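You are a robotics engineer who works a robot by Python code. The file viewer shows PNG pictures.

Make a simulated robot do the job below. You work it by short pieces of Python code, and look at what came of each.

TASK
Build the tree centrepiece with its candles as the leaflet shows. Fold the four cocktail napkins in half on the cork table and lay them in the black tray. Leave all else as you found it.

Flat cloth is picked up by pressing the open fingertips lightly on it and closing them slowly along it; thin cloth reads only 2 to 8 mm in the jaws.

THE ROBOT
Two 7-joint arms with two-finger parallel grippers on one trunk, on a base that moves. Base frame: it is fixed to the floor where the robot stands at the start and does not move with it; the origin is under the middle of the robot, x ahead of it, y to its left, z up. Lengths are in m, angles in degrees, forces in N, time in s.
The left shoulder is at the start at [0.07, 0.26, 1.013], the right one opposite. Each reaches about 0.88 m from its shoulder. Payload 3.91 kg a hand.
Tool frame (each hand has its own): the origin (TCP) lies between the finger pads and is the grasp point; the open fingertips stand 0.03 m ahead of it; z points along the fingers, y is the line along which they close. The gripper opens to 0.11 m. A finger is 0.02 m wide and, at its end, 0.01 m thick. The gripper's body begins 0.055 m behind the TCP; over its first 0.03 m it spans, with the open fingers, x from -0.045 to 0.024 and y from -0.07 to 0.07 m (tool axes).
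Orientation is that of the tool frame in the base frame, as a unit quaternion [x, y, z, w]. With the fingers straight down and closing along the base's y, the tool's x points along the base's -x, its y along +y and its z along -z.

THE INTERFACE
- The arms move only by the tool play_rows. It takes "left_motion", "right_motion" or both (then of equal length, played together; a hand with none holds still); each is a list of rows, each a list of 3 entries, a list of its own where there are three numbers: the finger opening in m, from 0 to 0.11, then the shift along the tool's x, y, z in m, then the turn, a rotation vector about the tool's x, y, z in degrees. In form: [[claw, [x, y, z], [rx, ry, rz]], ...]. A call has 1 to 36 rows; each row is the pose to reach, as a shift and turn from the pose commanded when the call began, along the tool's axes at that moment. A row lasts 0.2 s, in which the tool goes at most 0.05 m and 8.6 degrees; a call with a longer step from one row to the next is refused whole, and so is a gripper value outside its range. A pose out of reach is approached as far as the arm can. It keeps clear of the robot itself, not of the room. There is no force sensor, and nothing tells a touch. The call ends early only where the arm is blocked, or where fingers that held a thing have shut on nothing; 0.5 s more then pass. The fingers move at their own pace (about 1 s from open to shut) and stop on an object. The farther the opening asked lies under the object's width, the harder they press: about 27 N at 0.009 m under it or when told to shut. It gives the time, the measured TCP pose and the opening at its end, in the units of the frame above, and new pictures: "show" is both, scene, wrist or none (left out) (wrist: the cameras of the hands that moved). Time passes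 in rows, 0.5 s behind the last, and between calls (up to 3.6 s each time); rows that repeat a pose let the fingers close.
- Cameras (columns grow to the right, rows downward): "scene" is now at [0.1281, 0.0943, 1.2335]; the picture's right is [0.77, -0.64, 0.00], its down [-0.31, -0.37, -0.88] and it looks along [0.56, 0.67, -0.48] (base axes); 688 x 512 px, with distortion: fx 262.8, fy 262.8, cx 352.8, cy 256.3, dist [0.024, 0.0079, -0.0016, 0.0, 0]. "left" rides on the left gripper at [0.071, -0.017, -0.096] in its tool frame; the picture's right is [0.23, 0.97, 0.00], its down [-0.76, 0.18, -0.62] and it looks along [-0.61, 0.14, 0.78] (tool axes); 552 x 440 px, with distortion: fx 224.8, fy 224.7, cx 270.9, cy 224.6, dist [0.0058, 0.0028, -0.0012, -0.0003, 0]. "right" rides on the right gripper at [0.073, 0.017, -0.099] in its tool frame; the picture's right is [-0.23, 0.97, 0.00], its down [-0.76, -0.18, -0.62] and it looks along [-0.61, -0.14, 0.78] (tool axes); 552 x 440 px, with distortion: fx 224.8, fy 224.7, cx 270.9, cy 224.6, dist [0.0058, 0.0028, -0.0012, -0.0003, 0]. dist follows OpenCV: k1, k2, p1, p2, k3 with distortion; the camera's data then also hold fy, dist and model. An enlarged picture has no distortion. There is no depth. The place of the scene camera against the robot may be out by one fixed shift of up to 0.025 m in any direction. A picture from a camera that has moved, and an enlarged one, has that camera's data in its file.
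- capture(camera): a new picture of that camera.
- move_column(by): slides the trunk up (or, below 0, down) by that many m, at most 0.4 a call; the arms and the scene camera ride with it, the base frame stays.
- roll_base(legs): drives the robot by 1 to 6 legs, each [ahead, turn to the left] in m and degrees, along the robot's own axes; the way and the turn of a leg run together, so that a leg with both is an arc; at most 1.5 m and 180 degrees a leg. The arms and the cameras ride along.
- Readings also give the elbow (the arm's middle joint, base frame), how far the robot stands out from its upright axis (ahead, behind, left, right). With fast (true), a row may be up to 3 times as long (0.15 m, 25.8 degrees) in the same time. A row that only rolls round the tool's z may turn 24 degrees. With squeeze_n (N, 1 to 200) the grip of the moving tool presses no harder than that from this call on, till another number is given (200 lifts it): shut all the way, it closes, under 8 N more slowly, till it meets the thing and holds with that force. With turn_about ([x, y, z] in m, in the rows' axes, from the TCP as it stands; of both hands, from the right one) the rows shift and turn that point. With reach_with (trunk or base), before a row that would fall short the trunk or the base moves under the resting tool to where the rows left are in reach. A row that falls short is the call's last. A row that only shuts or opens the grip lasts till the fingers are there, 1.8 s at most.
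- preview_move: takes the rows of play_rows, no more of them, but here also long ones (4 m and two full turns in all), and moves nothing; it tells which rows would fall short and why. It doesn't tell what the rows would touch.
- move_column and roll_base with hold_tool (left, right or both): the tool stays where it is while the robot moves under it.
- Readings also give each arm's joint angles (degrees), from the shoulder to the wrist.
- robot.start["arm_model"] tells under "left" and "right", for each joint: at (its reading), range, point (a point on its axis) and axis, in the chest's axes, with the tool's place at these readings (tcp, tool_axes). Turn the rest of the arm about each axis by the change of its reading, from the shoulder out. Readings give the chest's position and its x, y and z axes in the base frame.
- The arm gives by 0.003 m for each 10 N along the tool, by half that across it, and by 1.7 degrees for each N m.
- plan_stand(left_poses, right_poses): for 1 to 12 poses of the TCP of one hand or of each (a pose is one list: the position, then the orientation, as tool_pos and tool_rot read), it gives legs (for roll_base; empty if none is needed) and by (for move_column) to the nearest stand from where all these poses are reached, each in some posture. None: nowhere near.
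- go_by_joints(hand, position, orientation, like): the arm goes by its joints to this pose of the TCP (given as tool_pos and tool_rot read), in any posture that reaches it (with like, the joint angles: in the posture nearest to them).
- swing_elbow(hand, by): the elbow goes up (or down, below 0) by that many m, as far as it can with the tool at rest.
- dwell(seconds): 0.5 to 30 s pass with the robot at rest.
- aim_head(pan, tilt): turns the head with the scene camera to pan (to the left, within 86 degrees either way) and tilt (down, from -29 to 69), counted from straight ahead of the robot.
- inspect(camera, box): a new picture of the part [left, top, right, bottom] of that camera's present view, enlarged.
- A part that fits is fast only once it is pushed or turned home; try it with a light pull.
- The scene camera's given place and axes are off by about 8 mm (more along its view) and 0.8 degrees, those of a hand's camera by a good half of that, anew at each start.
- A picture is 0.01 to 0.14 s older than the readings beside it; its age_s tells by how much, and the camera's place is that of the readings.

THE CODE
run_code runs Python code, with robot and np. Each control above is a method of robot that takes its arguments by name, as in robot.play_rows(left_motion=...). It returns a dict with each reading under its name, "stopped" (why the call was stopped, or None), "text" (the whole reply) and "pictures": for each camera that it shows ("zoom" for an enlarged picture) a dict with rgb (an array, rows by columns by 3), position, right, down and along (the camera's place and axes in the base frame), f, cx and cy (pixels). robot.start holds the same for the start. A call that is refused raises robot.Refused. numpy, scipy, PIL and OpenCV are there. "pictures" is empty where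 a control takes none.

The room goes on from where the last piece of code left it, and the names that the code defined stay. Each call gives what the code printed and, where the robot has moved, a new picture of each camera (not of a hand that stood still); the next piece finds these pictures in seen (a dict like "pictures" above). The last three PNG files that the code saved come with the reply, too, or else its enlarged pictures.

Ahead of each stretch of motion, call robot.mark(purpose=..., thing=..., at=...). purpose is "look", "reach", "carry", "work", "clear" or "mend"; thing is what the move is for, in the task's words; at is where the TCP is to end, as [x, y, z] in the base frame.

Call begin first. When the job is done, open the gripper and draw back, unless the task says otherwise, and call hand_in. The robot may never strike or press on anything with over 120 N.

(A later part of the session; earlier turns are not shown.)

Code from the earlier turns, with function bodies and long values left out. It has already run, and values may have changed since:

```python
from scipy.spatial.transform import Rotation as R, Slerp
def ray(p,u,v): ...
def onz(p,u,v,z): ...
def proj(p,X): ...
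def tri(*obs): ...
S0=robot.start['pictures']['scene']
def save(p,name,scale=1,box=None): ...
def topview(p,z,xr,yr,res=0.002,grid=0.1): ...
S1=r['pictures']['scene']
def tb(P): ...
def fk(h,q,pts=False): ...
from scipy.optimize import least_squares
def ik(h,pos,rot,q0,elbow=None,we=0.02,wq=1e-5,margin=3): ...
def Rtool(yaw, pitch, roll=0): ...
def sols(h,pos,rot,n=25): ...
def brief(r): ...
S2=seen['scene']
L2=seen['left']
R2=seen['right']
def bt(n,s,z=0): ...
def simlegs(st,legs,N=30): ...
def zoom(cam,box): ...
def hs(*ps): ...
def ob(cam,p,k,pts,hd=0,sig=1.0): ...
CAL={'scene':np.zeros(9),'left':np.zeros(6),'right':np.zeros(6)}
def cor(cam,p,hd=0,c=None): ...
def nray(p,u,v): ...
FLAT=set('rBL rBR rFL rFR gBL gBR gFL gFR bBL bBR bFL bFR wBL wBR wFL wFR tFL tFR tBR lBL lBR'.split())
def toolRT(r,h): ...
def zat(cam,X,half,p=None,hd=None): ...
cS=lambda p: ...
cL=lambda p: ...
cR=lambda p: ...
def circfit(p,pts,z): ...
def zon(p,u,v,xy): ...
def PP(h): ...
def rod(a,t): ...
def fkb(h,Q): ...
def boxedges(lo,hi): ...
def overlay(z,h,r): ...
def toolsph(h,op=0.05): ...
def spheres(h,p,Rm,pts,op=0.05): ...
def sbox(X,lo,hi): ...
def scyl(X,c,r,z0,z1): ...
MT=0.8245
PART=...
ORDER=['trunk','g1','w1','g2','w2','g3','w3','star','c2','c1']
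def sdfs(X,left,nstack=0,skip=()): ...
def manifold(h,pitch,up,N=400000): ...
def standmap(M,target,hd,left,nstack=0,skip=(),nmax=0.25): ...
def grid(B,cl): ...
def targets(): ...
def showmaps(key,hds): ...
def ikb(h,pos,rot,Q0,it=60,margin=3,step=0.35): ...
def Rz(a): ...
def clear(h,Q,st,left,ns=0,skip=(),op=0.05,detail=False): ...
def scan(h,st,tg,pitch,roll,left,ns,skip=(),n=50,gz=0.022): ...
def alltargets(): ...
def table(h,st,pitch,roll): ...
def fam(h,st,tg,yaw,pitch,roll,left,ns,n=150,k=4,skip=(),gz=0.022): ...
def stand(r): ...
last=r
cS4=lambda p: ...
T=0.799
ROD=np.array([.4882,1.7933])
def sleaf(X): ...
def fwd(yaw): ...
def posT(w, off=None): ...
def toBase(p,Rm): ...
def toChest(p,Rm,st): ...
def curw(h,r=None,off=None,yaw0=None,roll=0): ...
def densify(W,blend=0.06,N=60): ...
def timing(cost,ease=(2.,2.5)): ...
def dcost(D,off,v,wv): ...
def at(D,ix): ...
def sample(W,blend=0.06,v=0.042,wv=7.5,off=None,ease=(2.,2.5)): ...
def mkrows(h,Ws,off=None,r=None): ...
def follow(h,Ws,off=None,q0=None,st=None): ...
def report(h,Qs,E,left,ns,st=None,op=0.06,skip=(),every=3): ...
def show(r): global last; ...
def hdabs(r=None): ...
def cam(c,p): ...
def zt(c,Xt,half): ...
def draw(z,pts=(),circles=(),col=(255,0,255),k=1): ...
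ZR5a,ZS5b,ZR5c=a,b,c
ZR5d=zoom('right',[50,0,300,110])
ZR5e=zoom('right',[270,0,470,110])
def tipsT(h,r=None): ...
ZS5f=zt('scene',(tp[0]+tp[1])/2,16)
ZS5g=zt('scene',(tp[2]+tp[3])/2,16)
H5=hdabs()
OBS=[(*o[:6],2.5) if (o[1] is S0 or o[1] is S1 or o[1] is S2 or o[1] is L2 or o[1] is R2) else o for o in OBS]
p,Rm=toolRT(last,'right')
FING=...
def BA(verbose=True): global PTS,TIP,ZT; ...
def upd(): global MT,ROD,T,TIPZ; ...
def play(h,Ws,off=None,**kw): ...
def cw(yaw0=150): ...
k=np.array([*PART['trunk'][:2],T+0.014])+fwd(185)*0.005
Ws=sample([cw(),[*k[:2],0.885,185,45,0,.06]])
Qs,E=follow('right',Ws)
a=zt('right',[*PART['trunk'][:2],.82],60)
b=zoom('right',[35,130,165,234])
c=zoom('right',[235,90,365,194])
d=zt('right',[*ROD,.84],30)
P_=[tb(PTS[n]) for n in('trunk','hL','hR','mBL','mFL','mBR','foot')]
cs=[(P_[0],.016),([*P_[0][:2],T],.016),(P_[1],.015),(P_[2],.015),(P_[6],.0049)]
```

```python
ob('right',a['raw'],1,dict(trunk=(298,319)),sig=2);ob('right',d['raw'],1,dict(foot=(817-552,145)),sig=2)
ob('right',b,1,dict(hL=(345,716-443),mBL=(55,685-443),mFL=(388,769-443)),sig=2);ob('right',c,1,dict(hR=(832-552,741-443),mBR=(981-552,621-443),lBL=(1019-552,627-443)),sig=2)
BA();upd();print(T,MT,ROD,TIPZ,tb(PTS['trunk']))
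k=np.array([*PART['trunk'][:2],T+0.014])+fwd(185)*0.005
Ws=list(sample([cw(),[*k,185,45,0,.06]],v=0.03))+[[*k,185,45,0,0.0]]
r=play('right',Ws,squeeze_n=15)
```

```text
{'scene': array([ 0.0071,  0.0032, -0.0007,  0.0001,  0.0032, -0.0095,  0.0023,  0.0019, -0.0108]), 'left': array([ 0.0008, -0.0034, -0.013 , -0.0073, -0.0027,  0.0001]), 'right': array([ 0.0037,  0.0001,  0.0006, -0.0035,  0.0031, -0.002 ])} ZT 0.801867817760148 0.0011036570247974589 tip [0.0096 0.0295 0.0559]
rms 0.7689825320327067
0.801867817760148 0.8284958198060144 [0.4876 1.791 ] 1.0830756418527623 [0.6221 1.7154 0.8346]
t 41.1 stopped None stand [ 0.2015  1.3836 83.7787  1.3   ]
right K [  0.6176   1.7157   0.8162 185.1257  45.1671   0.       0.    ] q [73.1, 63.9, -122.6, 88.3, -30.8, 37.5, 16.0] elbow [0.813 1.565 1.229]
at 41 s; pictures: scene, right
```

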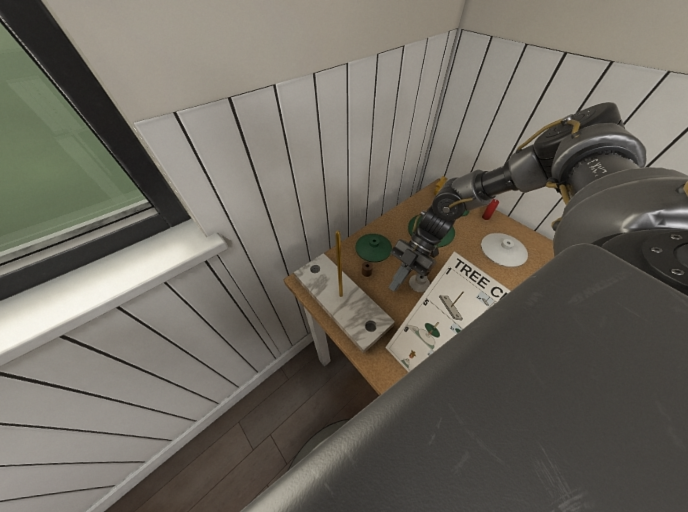

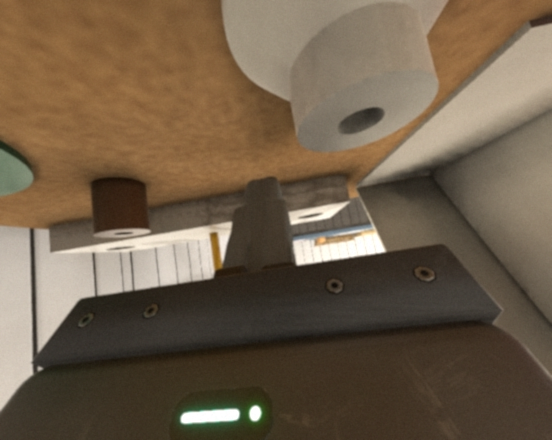

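```python
print(r['text'])
for w in Ws:print(np.round(w,4))
a=zoom('scene',[330,215,450,305]);b=zoom('right',[0,100,330,300])
save(hs(a,b),'a.png')
```

```text
time_s: 41.1
left_tool_pos: [-0.8461, 1.6547, 1.2267]
left_tool_rot: [0.783, -0.623, 0.0, 0.0]
left_opening: 0.11
left_joint angles: [-14.8, 130.6, 12.6, 111.0, -68.2, 33.8, 127.8]
left_elbow: [-0.83, 1.41, 1.536]
right_tool_pos: [0.0321, 1.8293, 0.844]
right_tool_rot: [0.904, 0.195, -0.373, 0.08]
right_opening: 0.0
right_joint angles: [73.1, 63.9, -122.6, 88.3, -30.8, 37.5, 16.0]
right_elbow: [0.253, 1.745, 1.229]
right joints allow a turn about the tool's z of: [170.0, -190.0]
trunk travel left (down, up): [-0.81, 0.13]
robot x, y, heading: [-0.2616, 1.3739, 103.1]
stands out: [0.46, 0.28, 0.62, 0.66]
chest position: [-0.2647, 1.3729, 1.3]
chest axes: [[-0.2246, 0.9745, -0.0002], [-0.9745, -0.2246, 0.0], [0.0, 0.0002, 1.0]]
head pan, tilt: [-35.0, 52.0]
[  0.6175   1.716    0.8728 185.1221  45.1026   0.       0.06  ]
[  0.6174   1.7156   0.8474 185.0677  45.0569   0.       0.06  ]
[  0.6172   1.7152   0.826  185.0218  45.0183   0.       0.06  ]
[  0.6172   1.715    0.8159 185.      45.       0.       0.06  ]
[  0.6172   1.715    0.8159 185.      45.       0.       0.    ]
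at 41 s; pictures: a.png
```

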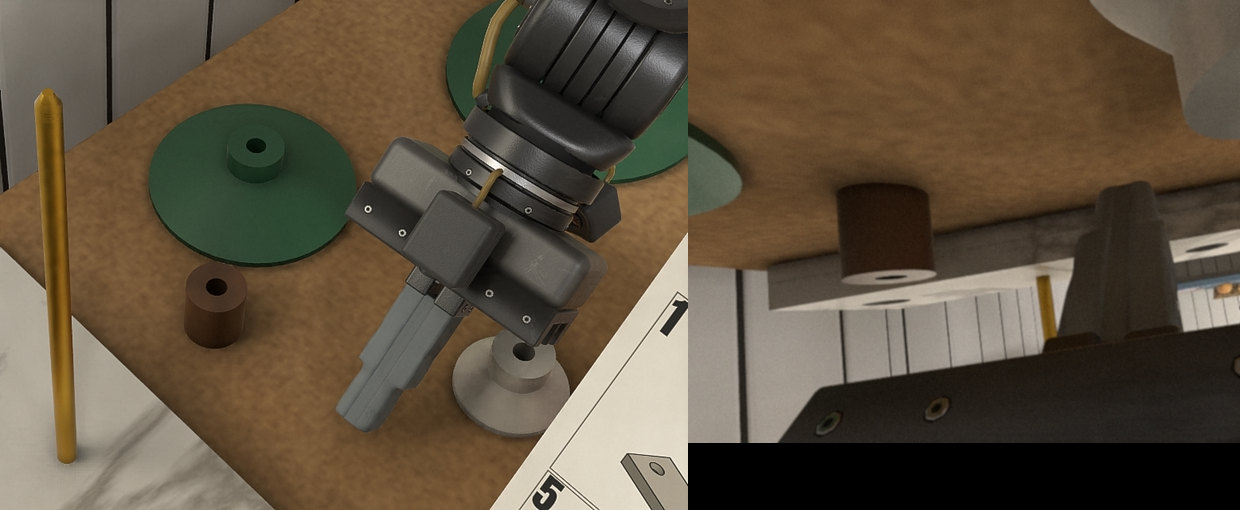

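```python
X,e=tri((cam('scene',a),216,287),(cam('right',b),890-688,277));print('trunk',tb(X),e, tb(onz(cam('scene',a),216,287,0.8346)))
print('w3',tb(onz(cam('scene',a),524,352,0.8346)),tb(PTS['w3']),'g2',tb(onz(cam('scene',a),256,145,0.8346)),tb(PTS['g2']))
print('rod',tb(onz(cam('scene',a),67,456,MT)))
tp=tipsT('right');c=zt('scene',tp[0],16);d=zt('right',tp[0],40)
e_=zt('right',tb(X)-[0,0,.015],45);f_=zt('scene',tb(X)-[0,0,.015],16)
cs=[(tb(X),.016),([*tb(X)[:2],T],.016)]
save(np.vstack([hs(draw(c,tp),draw(d,tp)),hs(draw(f_,[],cs),draw(e_,[],cs))]),'a.png');Xtr=tb(X)
```

```text
trunk [0.6075 1.8147 0.8348] [1.3235567321983536e-05, 1.3235567322047345e-05] [0.6076 1.8148 0.8346]
w3 [0.6984 1.6837 0.8346] [0.6975 1.6837 0.8352] g2 [0.6917 1.8725 0.8346] [0.6915 1.8725 0.8332]
rod [0.4872 1.7907 0.8285]
at 41 s; pictures: a.png
```

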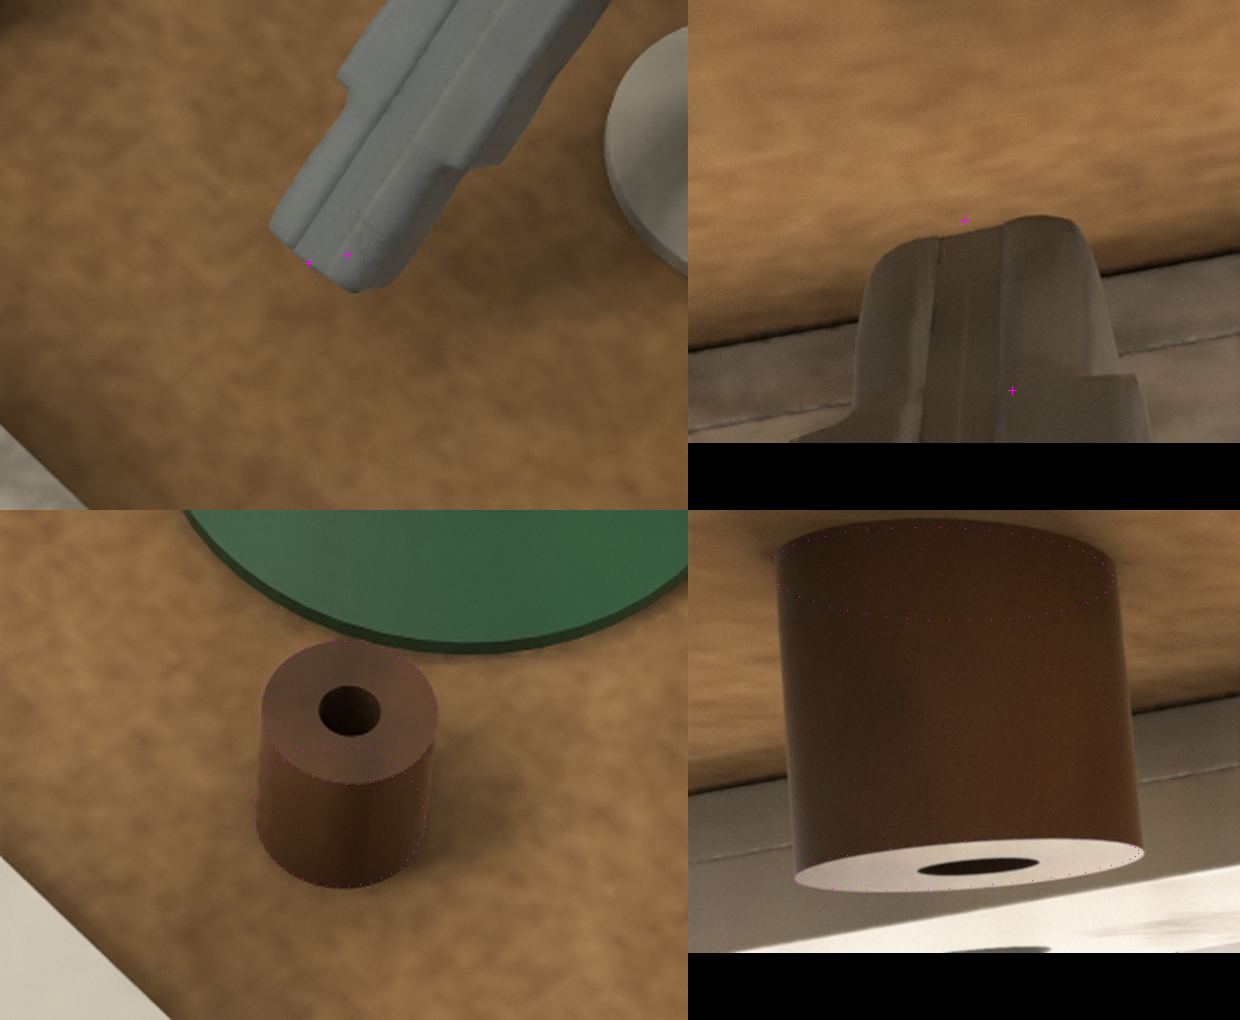

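```python
T=0.8012
PART['trunk']=(*Xtr[:2],.016)
k=np.array([*PART['trunk'][:2],T+0.005])+fwd(182)*0.010
c0=cw()
Ws=sample([c0,[*c0[:2],0.885,185,45,0,.06],[*k[:2],0.885,182,45,0,.06],[*k,182,45,0,.06]],blend=0.03,v=0.035);Qs,E=follow('right',Ws);report('right',Qs,E,ORDER[1:],0)
robot.mark(purpose='mend',thing='brown trunk of the tree',at=toBase(*posT([*k,182,45,0]))[0].tolist())
r=play('right',Ws)
a=zt('right',Xtr-[0,0,.01],70);b=zt('scene',Xtr-[0,0,.01],22);save(hs(draw(a,tipsT('right'),cs),draw(b,tipsT('right'),cs)),'a.png')
```

```text
0 [  75.   65. -123.   90.  -32.   37.   16.] [0.82 1.56 1.24] e0.000 arm 0.107 c2 tool 0.038 w3 self 0.35
3 [  83.   65. -120.   92.  -38.   38.   22.] [0.82 1.57 1.26] e0.000 arm 0.136 leaf tool 0.088 leaf self 0.36
6 [  76.   54. -119.   78.  -33.   42.   24.] [0.78 1.62 1.23] e0.000 arm 0.124 g2 tool 0.056 g2 self 0.34
8 [  72.   52. -119.   73.  -30.   44.   23.] [0.77 1.63 1.21] e0.000 arm 0.095 g2 tool 0.025 g2 self 0.34
rows 9 max err 0.0000 min arm 0.095 g2 min tool 0.025 g2 @8 max dq 6.0
t 43.4 stopped None stand [ 0.2015  1.3837 83.7787  1.3006]
right K [  0.5973   1.8152   0.8057 181.7069  44.7677   0.       0.0605] q [72.0, 51.3, -120.1, 72.4, -28.1, 44.2, 23.7] elbow [0.771 1.633 1.206]
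at 43 s; pictures: scene, right, a.png
```

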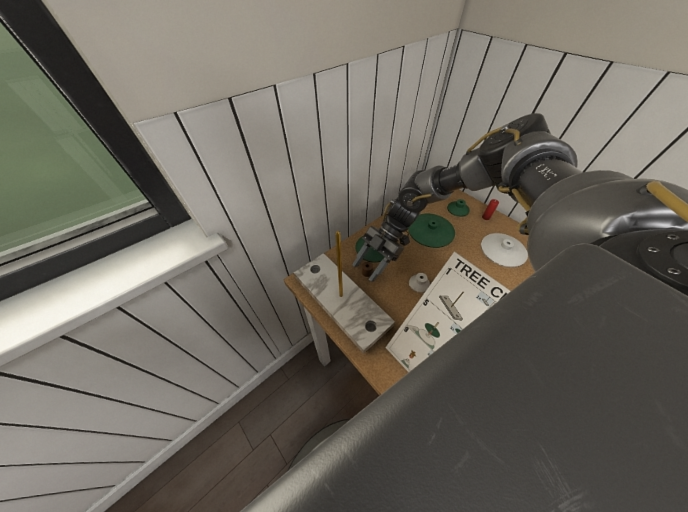

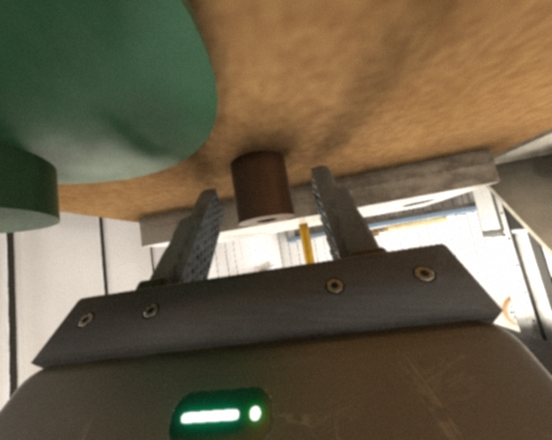

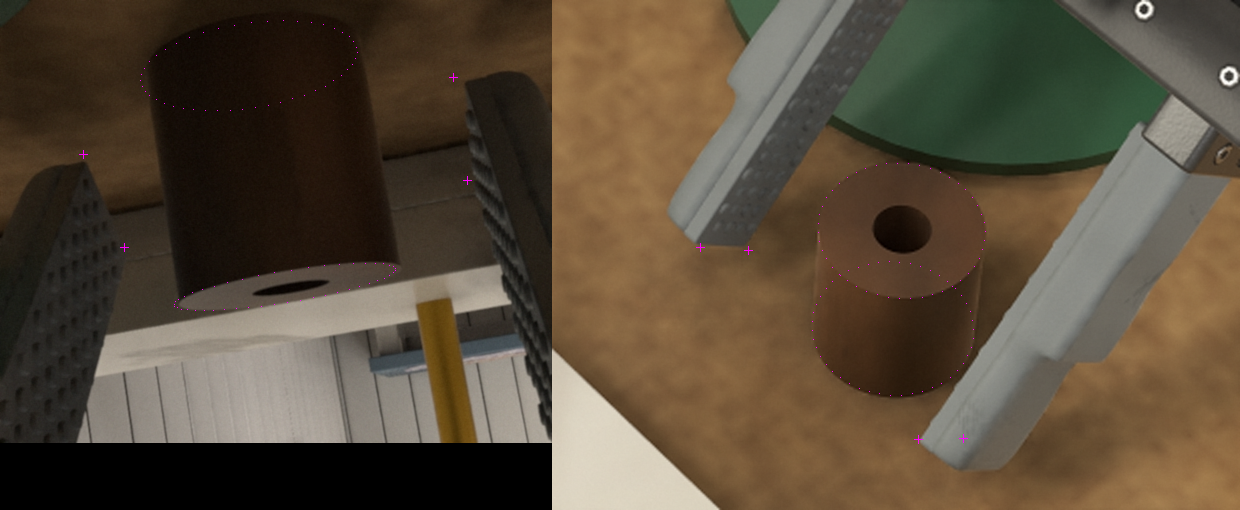

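```python
def grip(h,ops,**kw):
    r=robot.play_rows(**{h+'_motion':[[o,[0,0,0],[0,0,0]] for o in ops]},**kw);show(r);return r
r=grip('right',[0.038,0.027])
a=zt('right',Xtr-[0,0,.01],70);b=zt('scene',Xtr-[0,0,.01],22);save(hs(draw(a,tipsT('right'),cs),draw(b,tipsT('right'),cs)),'a.png')
```

```text
t 45.1 stopped None stand [ 0.2016  1.3836 83.7787  1.3006]
right K [  0.5971   1.814    0.806  181.8542  44.7561   0.       0.0312] q [72.0, 51.5, -120.0, 72.6, -28.3, 44.0, 23.7] elbow [0.772 1.632 1.207]
at 45 s; pictures: scene, right, a.png
```

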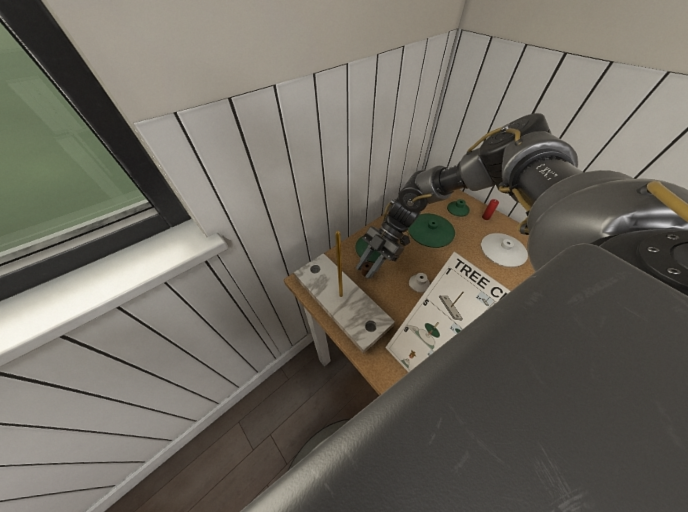

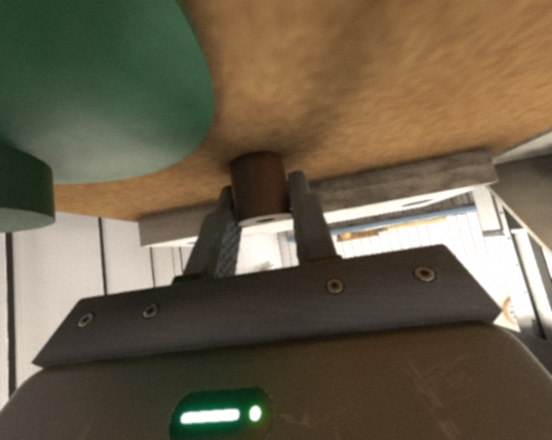

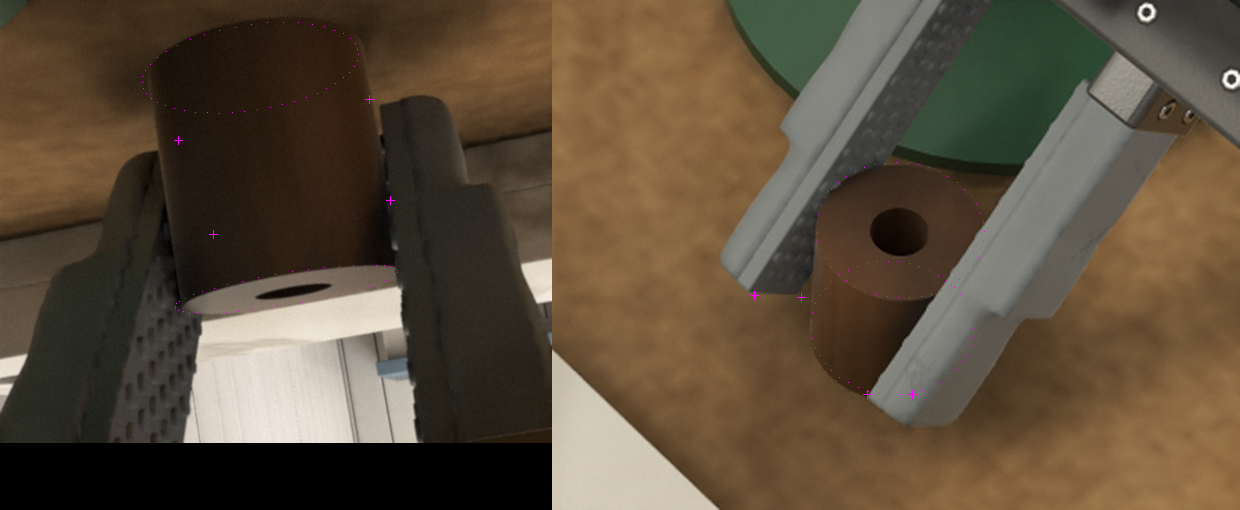

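```python
X,e=tri((b,899-552,231),(a,293,292));print(tb(X),e)
def intool(h,X,r=None):
    p,Rm=toolRT(r or last,h);return Rm.T@(X-p)
HP=X[2]-T;OFF=intool('right',X-[0,0,HP]);print(OFF,HP)
c0=curw('right',off=OFF,yaw0=150);PI=c0[4];OP=0.027;print(c0);c0[6]=OP
Ws=sample([c0,[c0[0],c0[1],1.11,183,PI,0,OP],[*ROD,1.11,185,PI,0,OP],[*ROD,TIPZ+.008,185,PI,0,OP]],blend=[0,.07,.015,0],off=OFF);Qs,E=follow('right',Ws,OFF);report('right',Qs,E,ORDER[1:],0)
print(np.array(Ws)[:,:3].round(3))
robot.mark(purpose='carry',thing='brown trunk of the tree',at=toBase(*posT([*ROD,MT,185,PI,0],OFF))[0].tolist())
r=play('right',Ws,OFF)
def held(h,off):
    p,Rm=toolRT(last,h);return tb(p+Rm@off)
B_=held('right',OFF);cs=[(B_,.016),(B_+[0,0,HP],.016),(B_+[0,0,HP],.0056)]
a=zt('right',B_+[0,0,.005],70);b=zt('scene',B_+[0,0,.005],26);save(hs(draw(a,[[*ROD,TIPZ]],cs),draw(b,[[*ROD,TIPZ]],cs)),'a.png')
```

```text
[0.6067 1.8141 0.8352] [0.0001874986559760062, 0.00018749865597647027]
[0.0196 0.0002 0.0264] 0.0339848805285794
[  0.6067   1.8141   0.8012 181.8542  44.7561   0.       0.0312]
0 [  74.   53. -120.   76.  -30.   43.   24.] [0.78 1.63 1.22] e0.000 arm 0.110 g2 tool 0.041 g2 self 0.34
3 [  90.   61. -120.   90.  -41.   42.   28.] [0.81 1.6  1.29] e0.000 arm 0.157 wall tool 0.124 rod self 0.35
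6 [ 107.   65. -117.   97.  -55.   46.   33.] [0.82 1.57 1.34] e0.000 arm 0.156 wall tool 0.126 rod self 0.36
9 [ 109.   63. -109.  113.  -51.   40.   52.] [0.81 1.58 1.36] e0.000 arm 0.169 wall tool 0.085 rod self 0.35
11 [ 106.   62. -108.  117.  -46.   35.   56.] [0.81 1.59 1.35] e0.000 arm 0.171 rod tool 0.059 rod self 0.32
rows 12 max err 0.0000 min arm 0.110 g2 min tool 0.041 g2 @0 max dq 8.0
[[0.607 1.814 0.818]
 [0.607 1.814 0.853]
 [0.607 1.814 0.894]
 [0.607 1.814 0.934]
 [0.607 1.814 0.975]
 [0.607 1.814 1.015]
 [0.606 1.814 1.055]
 [0.592 1.811 1.093]
 [0.557 1.804 1.11 ]
 [0.517 1.797 1.11 ]
 [0.49  1.792 1.105]
 [0.488 1.791 1.091]]
t 48.0 stopped None stand [ 0.202   1.3835 83.7731  1.2992]
right K [  0.4784   1.7895   1.0955 184.8608  44.7138   0.       0.0312] q [106.1, 61.7, -108.7, 117.0, -46.2, 34.9, 56.3] elbow [0.807 1.589 1.346]
at 48 s; pictures: scene, right, a.png
```

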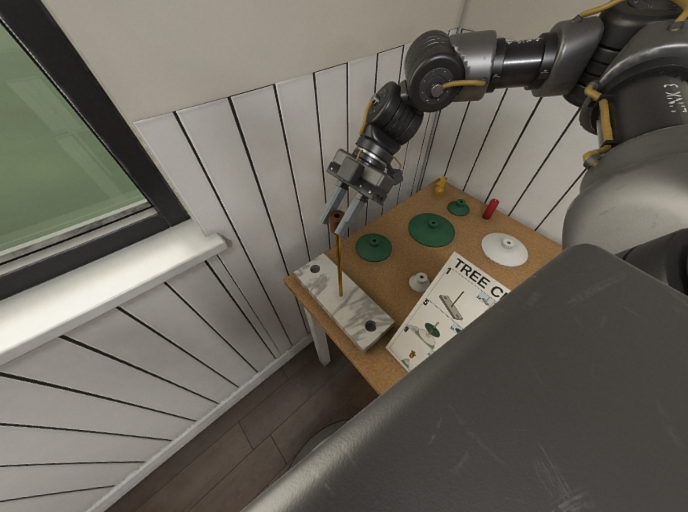

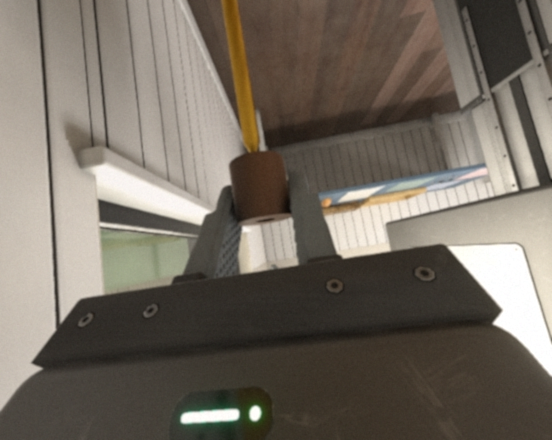

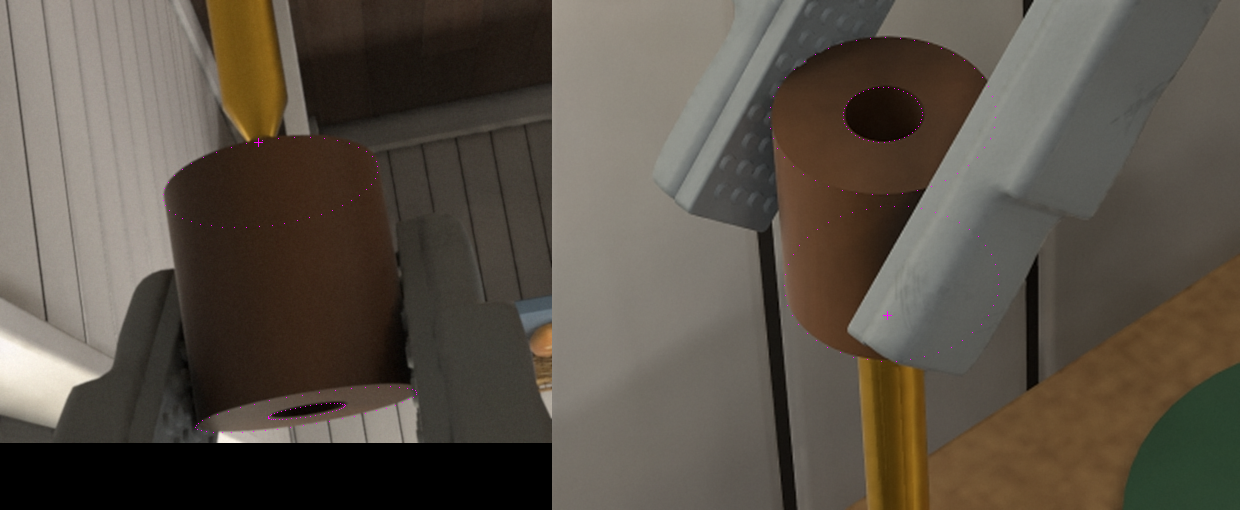

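```python
ROD=np.array([0.4875,1.7908])
c0=curw('right',off=OFF,yaw0=150);print(c0);c0[6]=OP
Ws=[[*ROD,z,185,PI,0,OP] for z in (TIPZ+.002,TIPZ-.005,TIPZ-.015,TIPZ-.03,TIPZ-.05,TIPZ-.07,TIPZ-.085)]
r=play('right',Ws,OFF)
B_=held('right',OFF);cs=[(B_,.016),(B_+[0,0,HP],.016),(B_+[0,0,HP],.0056)]
a=zt('right',B_+[0,0,.005],90);b=zt('scene',B_+[0,0,.05],50);save(hs(draw(a,[[*ROD,TIPZ]],cs),draw(b,[[*ROD,TIPZ]],cs)),'a.png');print(B_)
```

```text
[  0.488    1.7902   1.0906 184.8608  44.7138   0.       0.0312]
t 49.9 stopped None stand [ 0.2016  1.3835 83.7787  1.2992]
right K [  0.478    1.7905   1.0027 184.9736  44.8266   0.       0.0312] q [93.8, 59.6, -111.4, 112.7, -40.7, 28.1, 47.5] elbow [0.801 1.606 1.302]
[0.4875 1.7912 0.9979]
at 50 s; pictures: scene, right, a.png
```

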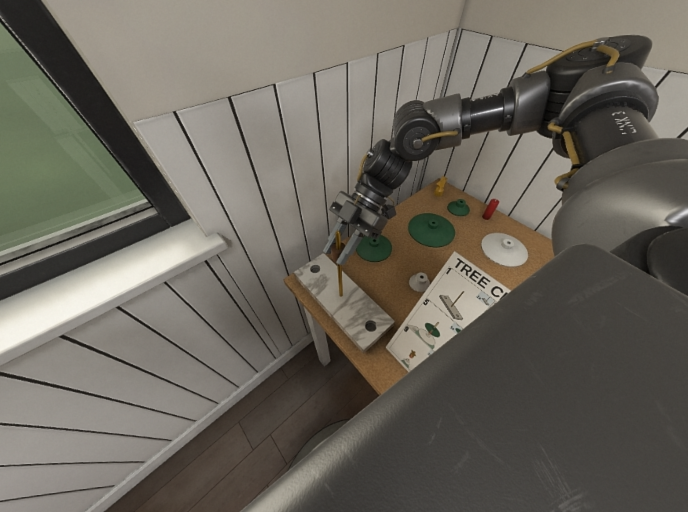

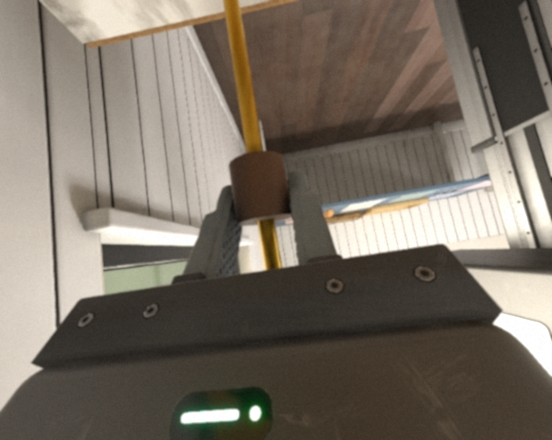

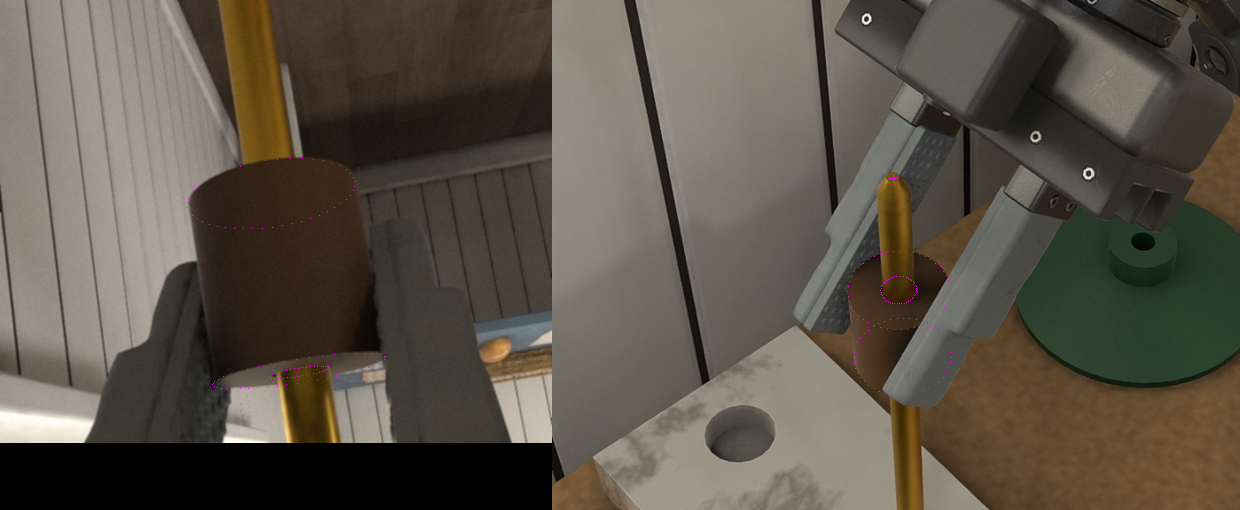

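```python
c0=curw('right',off=OFF,yaw0=150);c0[6]=OP
Ws=list(sample([c0,[*ROD,MT+.0005,185,PI,0,OP]],v=0.028,off=OFF,ease=(1.5,4)));Qs,E=follow('right',Ws,OFF);report('right',Qs,E,ORDER[1:],0)
Ws+=[Ws[-1],[*Ws[-1][:6],.06]]
r=play('right',Ws,OFF)
cs=[([*ROD,MT],.016),([*ROD,MT+HP],.016)]
a=zt('right',[*ROD,MT+.015],80);b=zt('scene',[*ROD,MT+.03],40);save(hs(draw(a,[[*ROD,TIPZ]],cs),draw(b,[[*ROD,TIPZ],tb(PTS['hL']),tb(PTS['hR'])],cs)),'a.png')
```

```text
0 [  92.   59. -112.  112.  -40.   28.   46.] [0.8  1.61 1.3 ] e0.000 arm 0.101 rod tool 0.013 rod self 0.32
3 [  84.   56. -115.  105.  -34.   25.   40.] [0.79 1.62 1.26] e0.000 arm 0.082 rod tool 0.008 rod self 0.32
6 [  76.   52. -117.   97.  -29.   25.   35.] [0.77 1.64 1.22] e0.000 arm 0.082 rod tool 0.008 rod self 0.32
8 [  74.   50. -117.   95.  -27.   26.   34.] [0.77 1.64 1.21] e0.000 arm 0.082 rod tool 0.008 rod self 0.32
rows 9 max err 0.0000 min arm 0.082 rod min tool 0.008 rod @1 max dq 3.0
t 52.6 stopped None stand [ 0.2017  1.3835 83.7787  1.3006]
right K [  0.4781   1.7898   0.8343 185.0042  45.1041   0.       0.0602] q [74.6, 50.0, -118.1, 94.7, -26.7, 25.5, 34.4] elbow [0.765 1.645 1.216]
at 53 s; pictures: scene, right, a.png
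```

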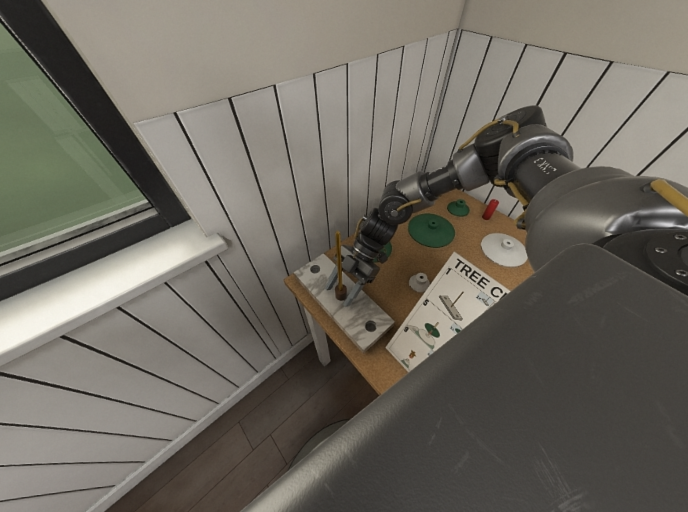

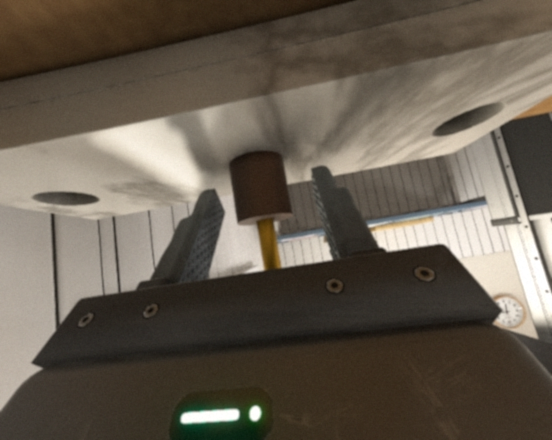

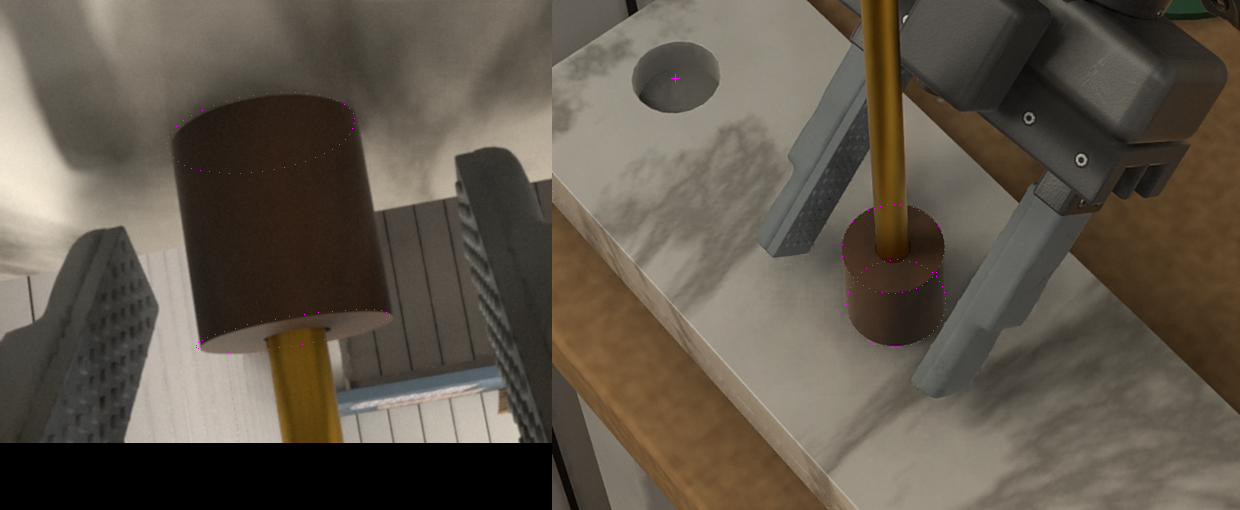

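```python
STACK=[MT+HP]   # top of the stack
def sdfs(X,left,nstack=0,skip=()):
    D={'wall':np.minimum(2.03-X[...,1],1.19-X[...,0]),'sill':sbox(X,[-1.2,1.985,.94],[.33,2.1,.99]),'table':sbox(X,[.40,.15,.76],[1.16,1.962,T]),
       'marble':sbox(X,[.43,1.64,T],[.544,1.942,MT]),'rod':scyl(X,ROD,.005,MT,TIPZ),'leaf':sleaf(X),'tray':sbox(X,[.73,1.08,T],[1.09,1.47,.828])}
    for n in left:
        c=PART[n]
        if n in('c1','c2','star'):D[n]=scyl(X,c,c[2],T,.883)
        else:D[n]=np.minimum(scyl(X,c,.016,T,T+.033),np.minimum(scyl(X,c,c[2],T,T+.008),scyl(X,c,(c[2]+.016)/2,T,T+.016)))
    for i in range(nstack):
        n=ORDER[i];z=MT+i*.0335
        if n=='star':D['st_star']=scyl(X,ROD,.031,z,z+.075);continue
        D['st_'+n]=np.minimum(scyl(X,ROD,PART[n][2],z,z+.007),scyl(X,ROD,(PART[n][2]+.016)/2,z,z+.015))
    for k in skip:D.pop(k,None)
    return D
PG=43
def pregrasp(n,yaw,h=0.055,pitch=None,d=0.0025):
    k=np.array([*PART[n][:2],T+0.0195+h])+fwd(yaw)*d;return [*k,yaw,PG if pitch is None else pitch,0,.06]
c0=cw();g=pregrasp('g1',112)
Ws=sample([c0,[.56,1.797,.915,185,45,0,.06],[.80,1.81,.915,135,PG,0,.06],g],blend=.06);Qs,E=follow('right',Ws);report('right',Qs,E,ORDER[1:],1)
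g2_=pregrasp('g1',112,0);Qs2,E2=follow('right',[g2_],q0=Qs[-1]);report('right',Qs2,E2,ORDER[2:],1)
print(robot.preview_move(right_motion=mkrows('right',Ws))['text'])
```

```text
0 [  76.   52. -118.   95.  -28.   27.   34.] [0.77 1.64 1.23] e0.000 arm 0.094 rod tool 0.020 rod self 0.33
3 [  87.   63. -120.   94.  -36.   37.   32.] [0.81 1.58 1.27] e0.000 arm 0.149 leaf tool 0.115 rod self 0.35
6 [  83.   74. -117.   88.  -29.   38.   40.] [0.84 1.51 1.27] e0.000 arm 0.172 leaf tool 0.120 g2 self 0.36
9 [  77.   80. -114.   79.  -17.   37.   54.] [0.84 1.47 1.27] e0.000 arm 0.170 leaf tool 0.113 g1 self 0.36
12 [  65.   80. -112.   70.    1.   33.   72.] [0.84 1.46 1.25] e0.000 arm 0.152 c1 tool 0.078 g1 self 0.36
13 [  63.   80. -111.   68.    3.   32.   75.] [0.84 1.47 1.25] e0.000 arm 0.146 c1 tool 0.077 g1 self 0.36
rows 14 max err 0.0000 min arm 0.094 rod min tool 0.020 rod @0 max dq 7.0
0 [  52.   72. -110.   58.   15.   34.   80.] [0.83 1.49 1.2 ] e0.000 arm 0.107 w1 tool 0.035 w1 self 0.35
rows 1 max err 0.0000 min arm 0.107 w1 min tool 0.035 w1 @0 max dq 0
every row is in reach
at 53 s; pictures: scene
```

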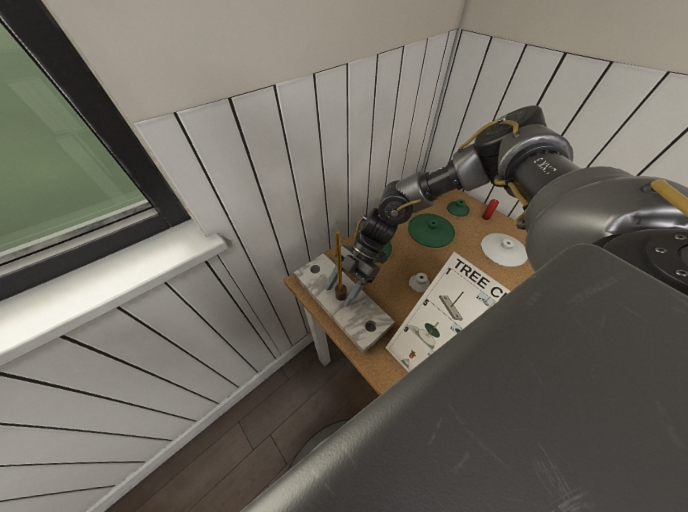

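```python
robot.mark(purpose='reach',thing='large green tier of the tree',at=toBase(*posT(g2_))[0].tolist())
r=play('right',Ws)
def partcs(X,n,H=0.033):
    X=np.array(X);return [(X,.016),(X,.0056),(X-[0,0,.013],.016),(X-[0,0,H-.003],PART[n][2])]
def lookpart(n,X=None):
    X=np.array([*PART[n][:2],T+.033]) if X is None else X
    a=zt('right',X-[0,0,.01],70);b=zt('scene',X-[0,0,.01],24);cs=partcs(X,n);tp=tipsT('right')
    save(hs(draw(a,tp,cs),draw(b,tp,cs)),'a.png');return a,b
a,b=lookpart('g1')
```

```text
t 55.8 stopped None stand [ 0.2017  1.3833 83.7787  1.2999]
right K [  0.8994   1.8038   0.874  112.0977  42.7874   0.       0.0602] q [61.9, 79.3, -110.5, 67.7, 3.5, 32.5, 74.7] elbow [0.841 1.467 1.244]
at 56 s; pictures: scene, right, a.png
```

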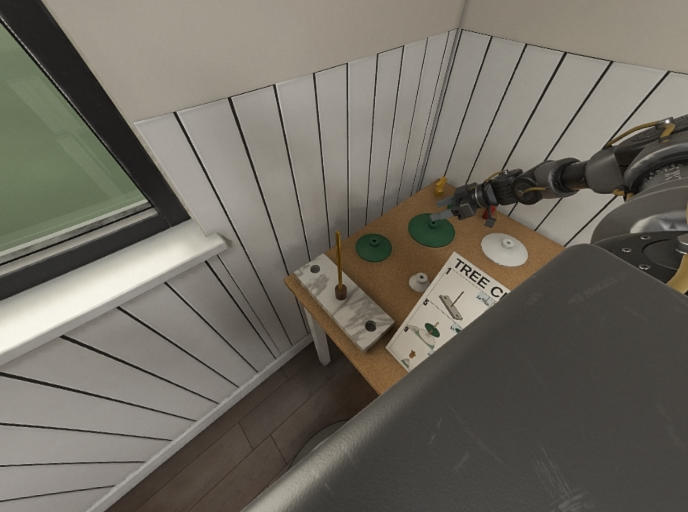

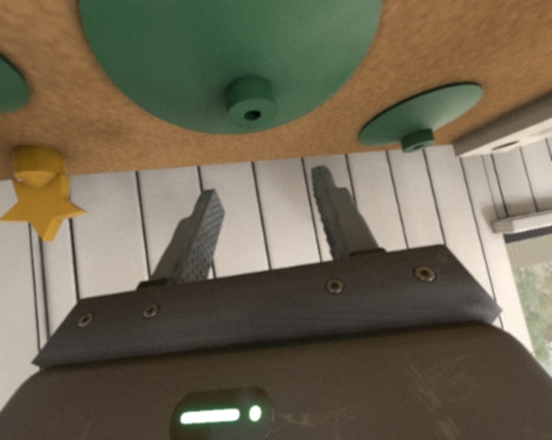

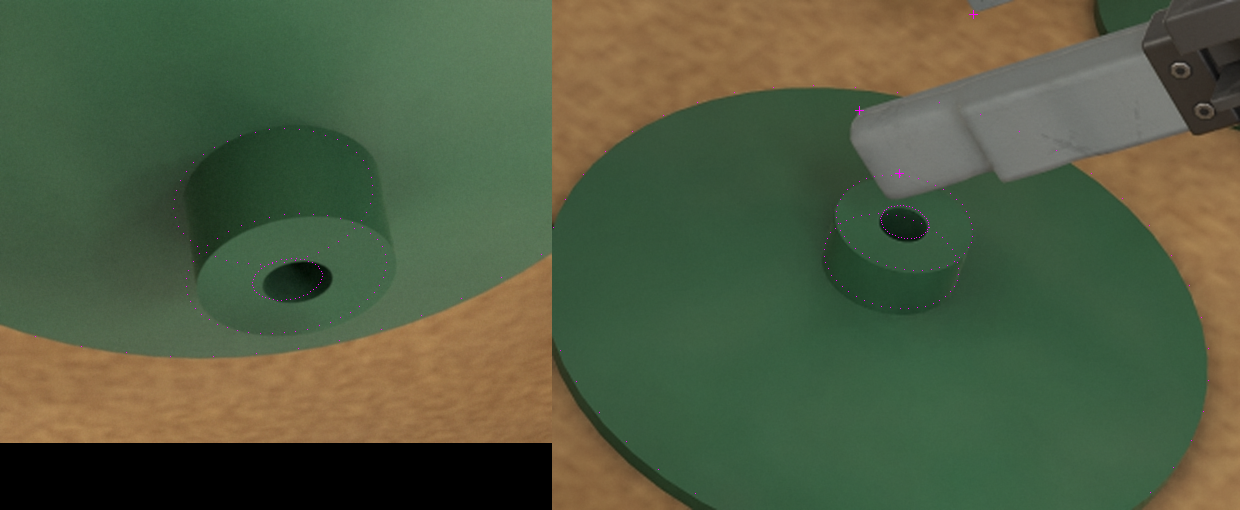

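```python
ZSTAR1=zt('right',[1.073,1.906,.84],75);ZSTAR2=zt('scene',[1.073,1.906,.84],14)
X,e=tri((a,298,282),(b,352,224));X=tb(X);print(X,e);PART['g1']=(*X[:2],.08)
def takehub(X,yaw,pitch=None,d=0.003,dz=0.0135,op=0.026):
    pitch=PG if pitch is None else pitch
    k=np.array(X)-[0,0,dz]+fwd(yaw)*d
    Ws=list(sample([cw(),[*k,yaw,pitch,0,.052]],v=0.028));w=Ws[-1]
    Ws+=[w,[*w[:6],.038],[*w[:6],op]]
    return play('right',Ws)
r=takehub(X,112)
a,b=lookpart('g1',X);save(hs(ZSTAR1,ZSTAR2),'b.png')
```

```text
[0.8981 1.8001 0.8351] [4.395471869782997e-05, 4.3954718697391327e-05]
t 58.6 stopped None stand [ 0.2015  1.3833 83.7787  1.2999]
right K [  0.8956   1.8029   0.8208 111.8441  42.8792   0.       0.031 ] q [50.7, 72.8, -107.8, 59.1, 13.2, 33.4, 79.0] elbow [0.829 1.488 1.204]
at 59 s; pictures: scene, right, a.png, b.png
```

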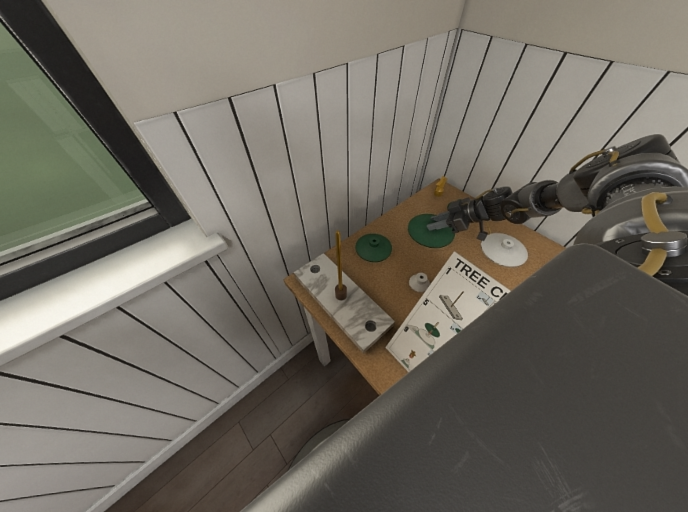

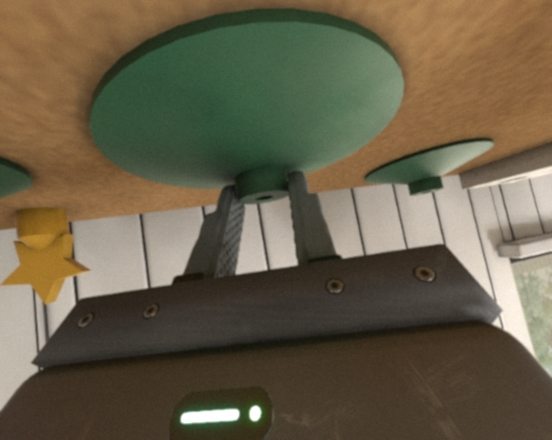

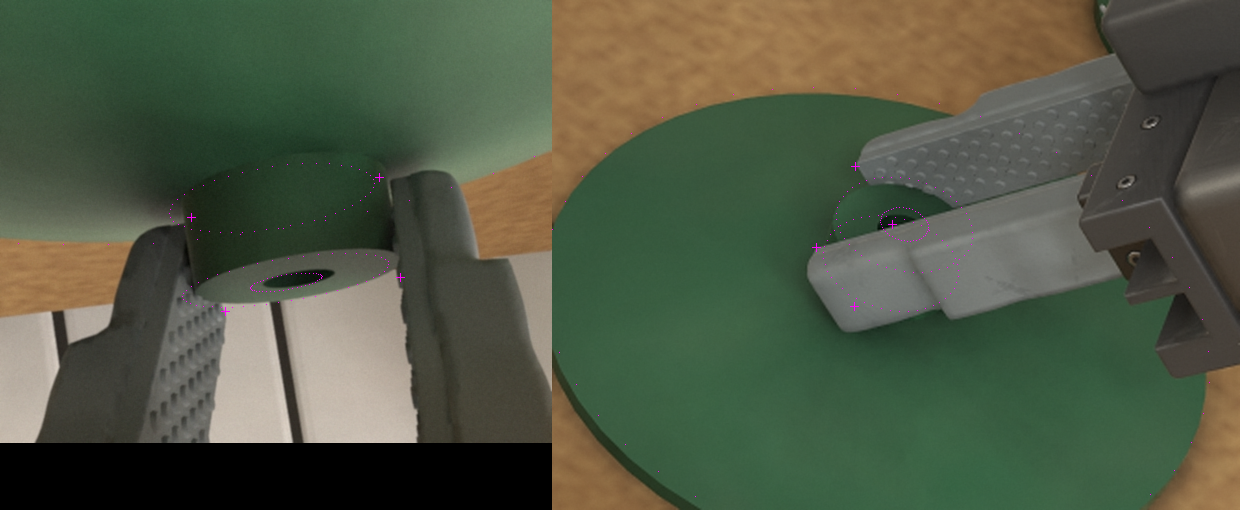

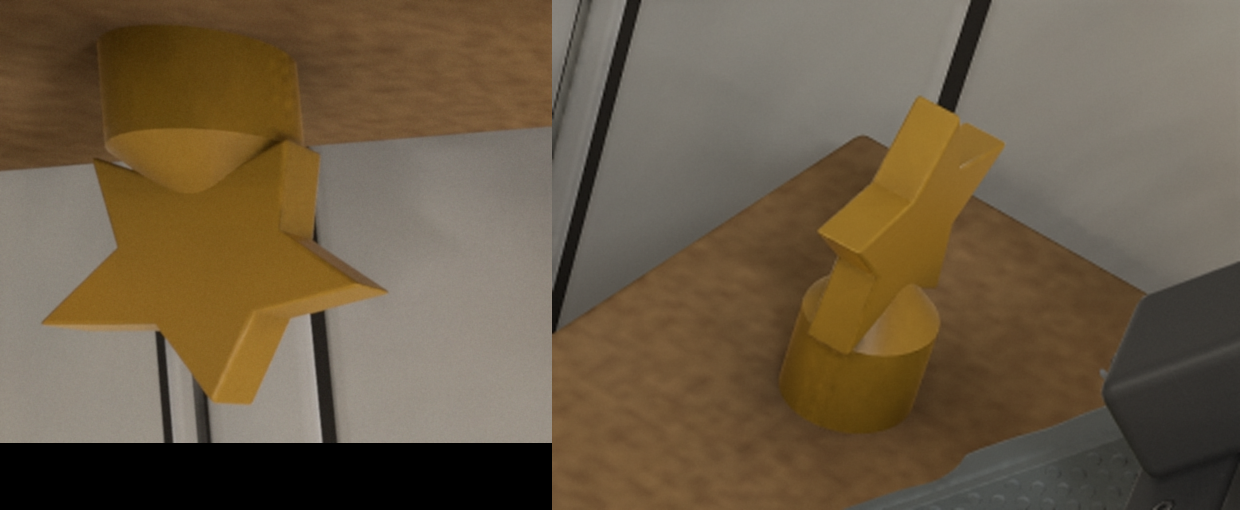

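```python
def heldclear(Ws,rad,left,ns,h=0.02):
    t=np.linspace(0,2*np.pi,16,endpoint=False);P=np.array(Ws)[:,None,:3]+np.c_[rad*np.cos(t),rad*np.sin(t),0*t][None]
    P=np.concatenate([P,np.array(Ws)[:,None,:3]+np.c_[rad/2*np.cos(t),rad/2*np.sin(t),0*t][None],np.array(Ws)[:,None,:3]],1)
    D=sdfs(P,left,ns,skip=('table',));print('held:',{k:round(float(v.min()),3) for k,v in D.items() if v.min()<.06})
def carry(n,X,mid=None,yawP=185,go=True,gap=.008):
    global OFF,PI,OP,HP
    k=ORDER.index(n);HP=X[2]-T;OFF=intool('right',bt(*X)-[0,0,HP]);OFF[1]=0.0002
    c0=curw('right',off=OFF,yaw0=130);PI=c0[4];OP=0.026;c0[6]=OP;print(OFF,HP,c0)
    W=[c0,[c0[0],c0[1],T+.09,c0[3],PI,0,OP]]+[[*m,PI,0,OP] for m in (mid or [])]+[[*ROD,TIPZ+.035,yawP,PI,0,OP],[*ROD,TIPZ+gap,yawP,PI,0,OP]]
    Ws=sample(W,blend=[0,.05]+[.08]*len(mid or [])+[.02,0],off=OFF);Qs,E=follow('right',Ws,OFF);report('right',Qs,E,ORDER[k+1:],k,every=4)
    heldclear(at(Ws,np.linspace(0,len(Ws)-1,100)),PART[n][2],ORDER[k+1:],k)
    if go and E.max()<.002:
        robot.mark(purpose='carry',thing=NAME[n],at=toBase(*posT([*ROD,STACK[-1],yawP,PI,0],OFF))[0].tolist())
        play('right',Ws,OFF);lookheld(n)
def lookheld(n):
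    global a,b
    B_=held('right',OFF);cs=partcs(B_+[0,0,HP],n,HP)+[([*ROD,z],.0049) for z in(1.0,.95)];print('bottom',B_)
    a=zt('right',B_+[0,0,-.02],190);b=zt('scene',B_+[0,0,-.01],62);save(hs(draw(a,[],cs),draw(b,[],cs)),'a.png')
NAME=dict(g1='large green tier of the tree',w1='large white tier of the tree',g2='middle green tier of the tree',w2='middle white tier of the tree',g3='small green tier of the tree',w3='small white tier of the tree',star='star of the tree',c1='candle',c2='candle')
carry('g1',X,mid=[(.66,1.80,1.125,165)])
```

```text
[0.0262 0.0002 0.0406] 0.033917331666009076 [  0.8967   1.7995   0.8012 111.8441  42.8792   0.       0.026 ]
0 [  54.   75. -109.   63.   10.   32.   77.] [0.83 1.48 1.22] e0.000 arm 0.122 c1 tool 0.051 w1 self 0.35
4 [  81.   88. -104.   85.  -29.   33.   56.] [0.85 1.43 1.29] e0.000 arm 0.177 leaf tool 0.185 w2 self 0.36
8 [ 96.  83. -93.  96. -62.  39.  44.] [0.85 1.46 1.31] e0.000 arm 0.180 leaf tool 0.164 leaf self 0.36
12 [ 99.  71. -89. 111. -63.  41.  51.] [0.83 1.54 1.32] e0.000 arm 0.184 leaf tool 0.124 rod self 0.36
15 [ 94.  63. -89. 115. -57.  37.  54.] [0.81 1.58 1.31] e0.000 arm 0.173 wall tool 0.068 rod self 0.33
rows 16 max err 0.0000 min arm 0.122 c1 min tool 0.051 w1 @0 max dq 11.0
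held: {'rod': 0.008, 'g3': 0.044}
t 62.5 stopped None stand [ 0.2012  1.3837 83.7731  1.3006]
right K [  0.4844   1.7907   1.1114 185.0313  42.9692   0.       0.031 ] q [94.6, 63.4, -89.8, 115.0, -56.9, 37.0, 53.8] elbow [0.811 1.585 1.317]
bottom [0.488  1.7908 1.0918]
at 62 s; pictures: scene, right, a.png
```

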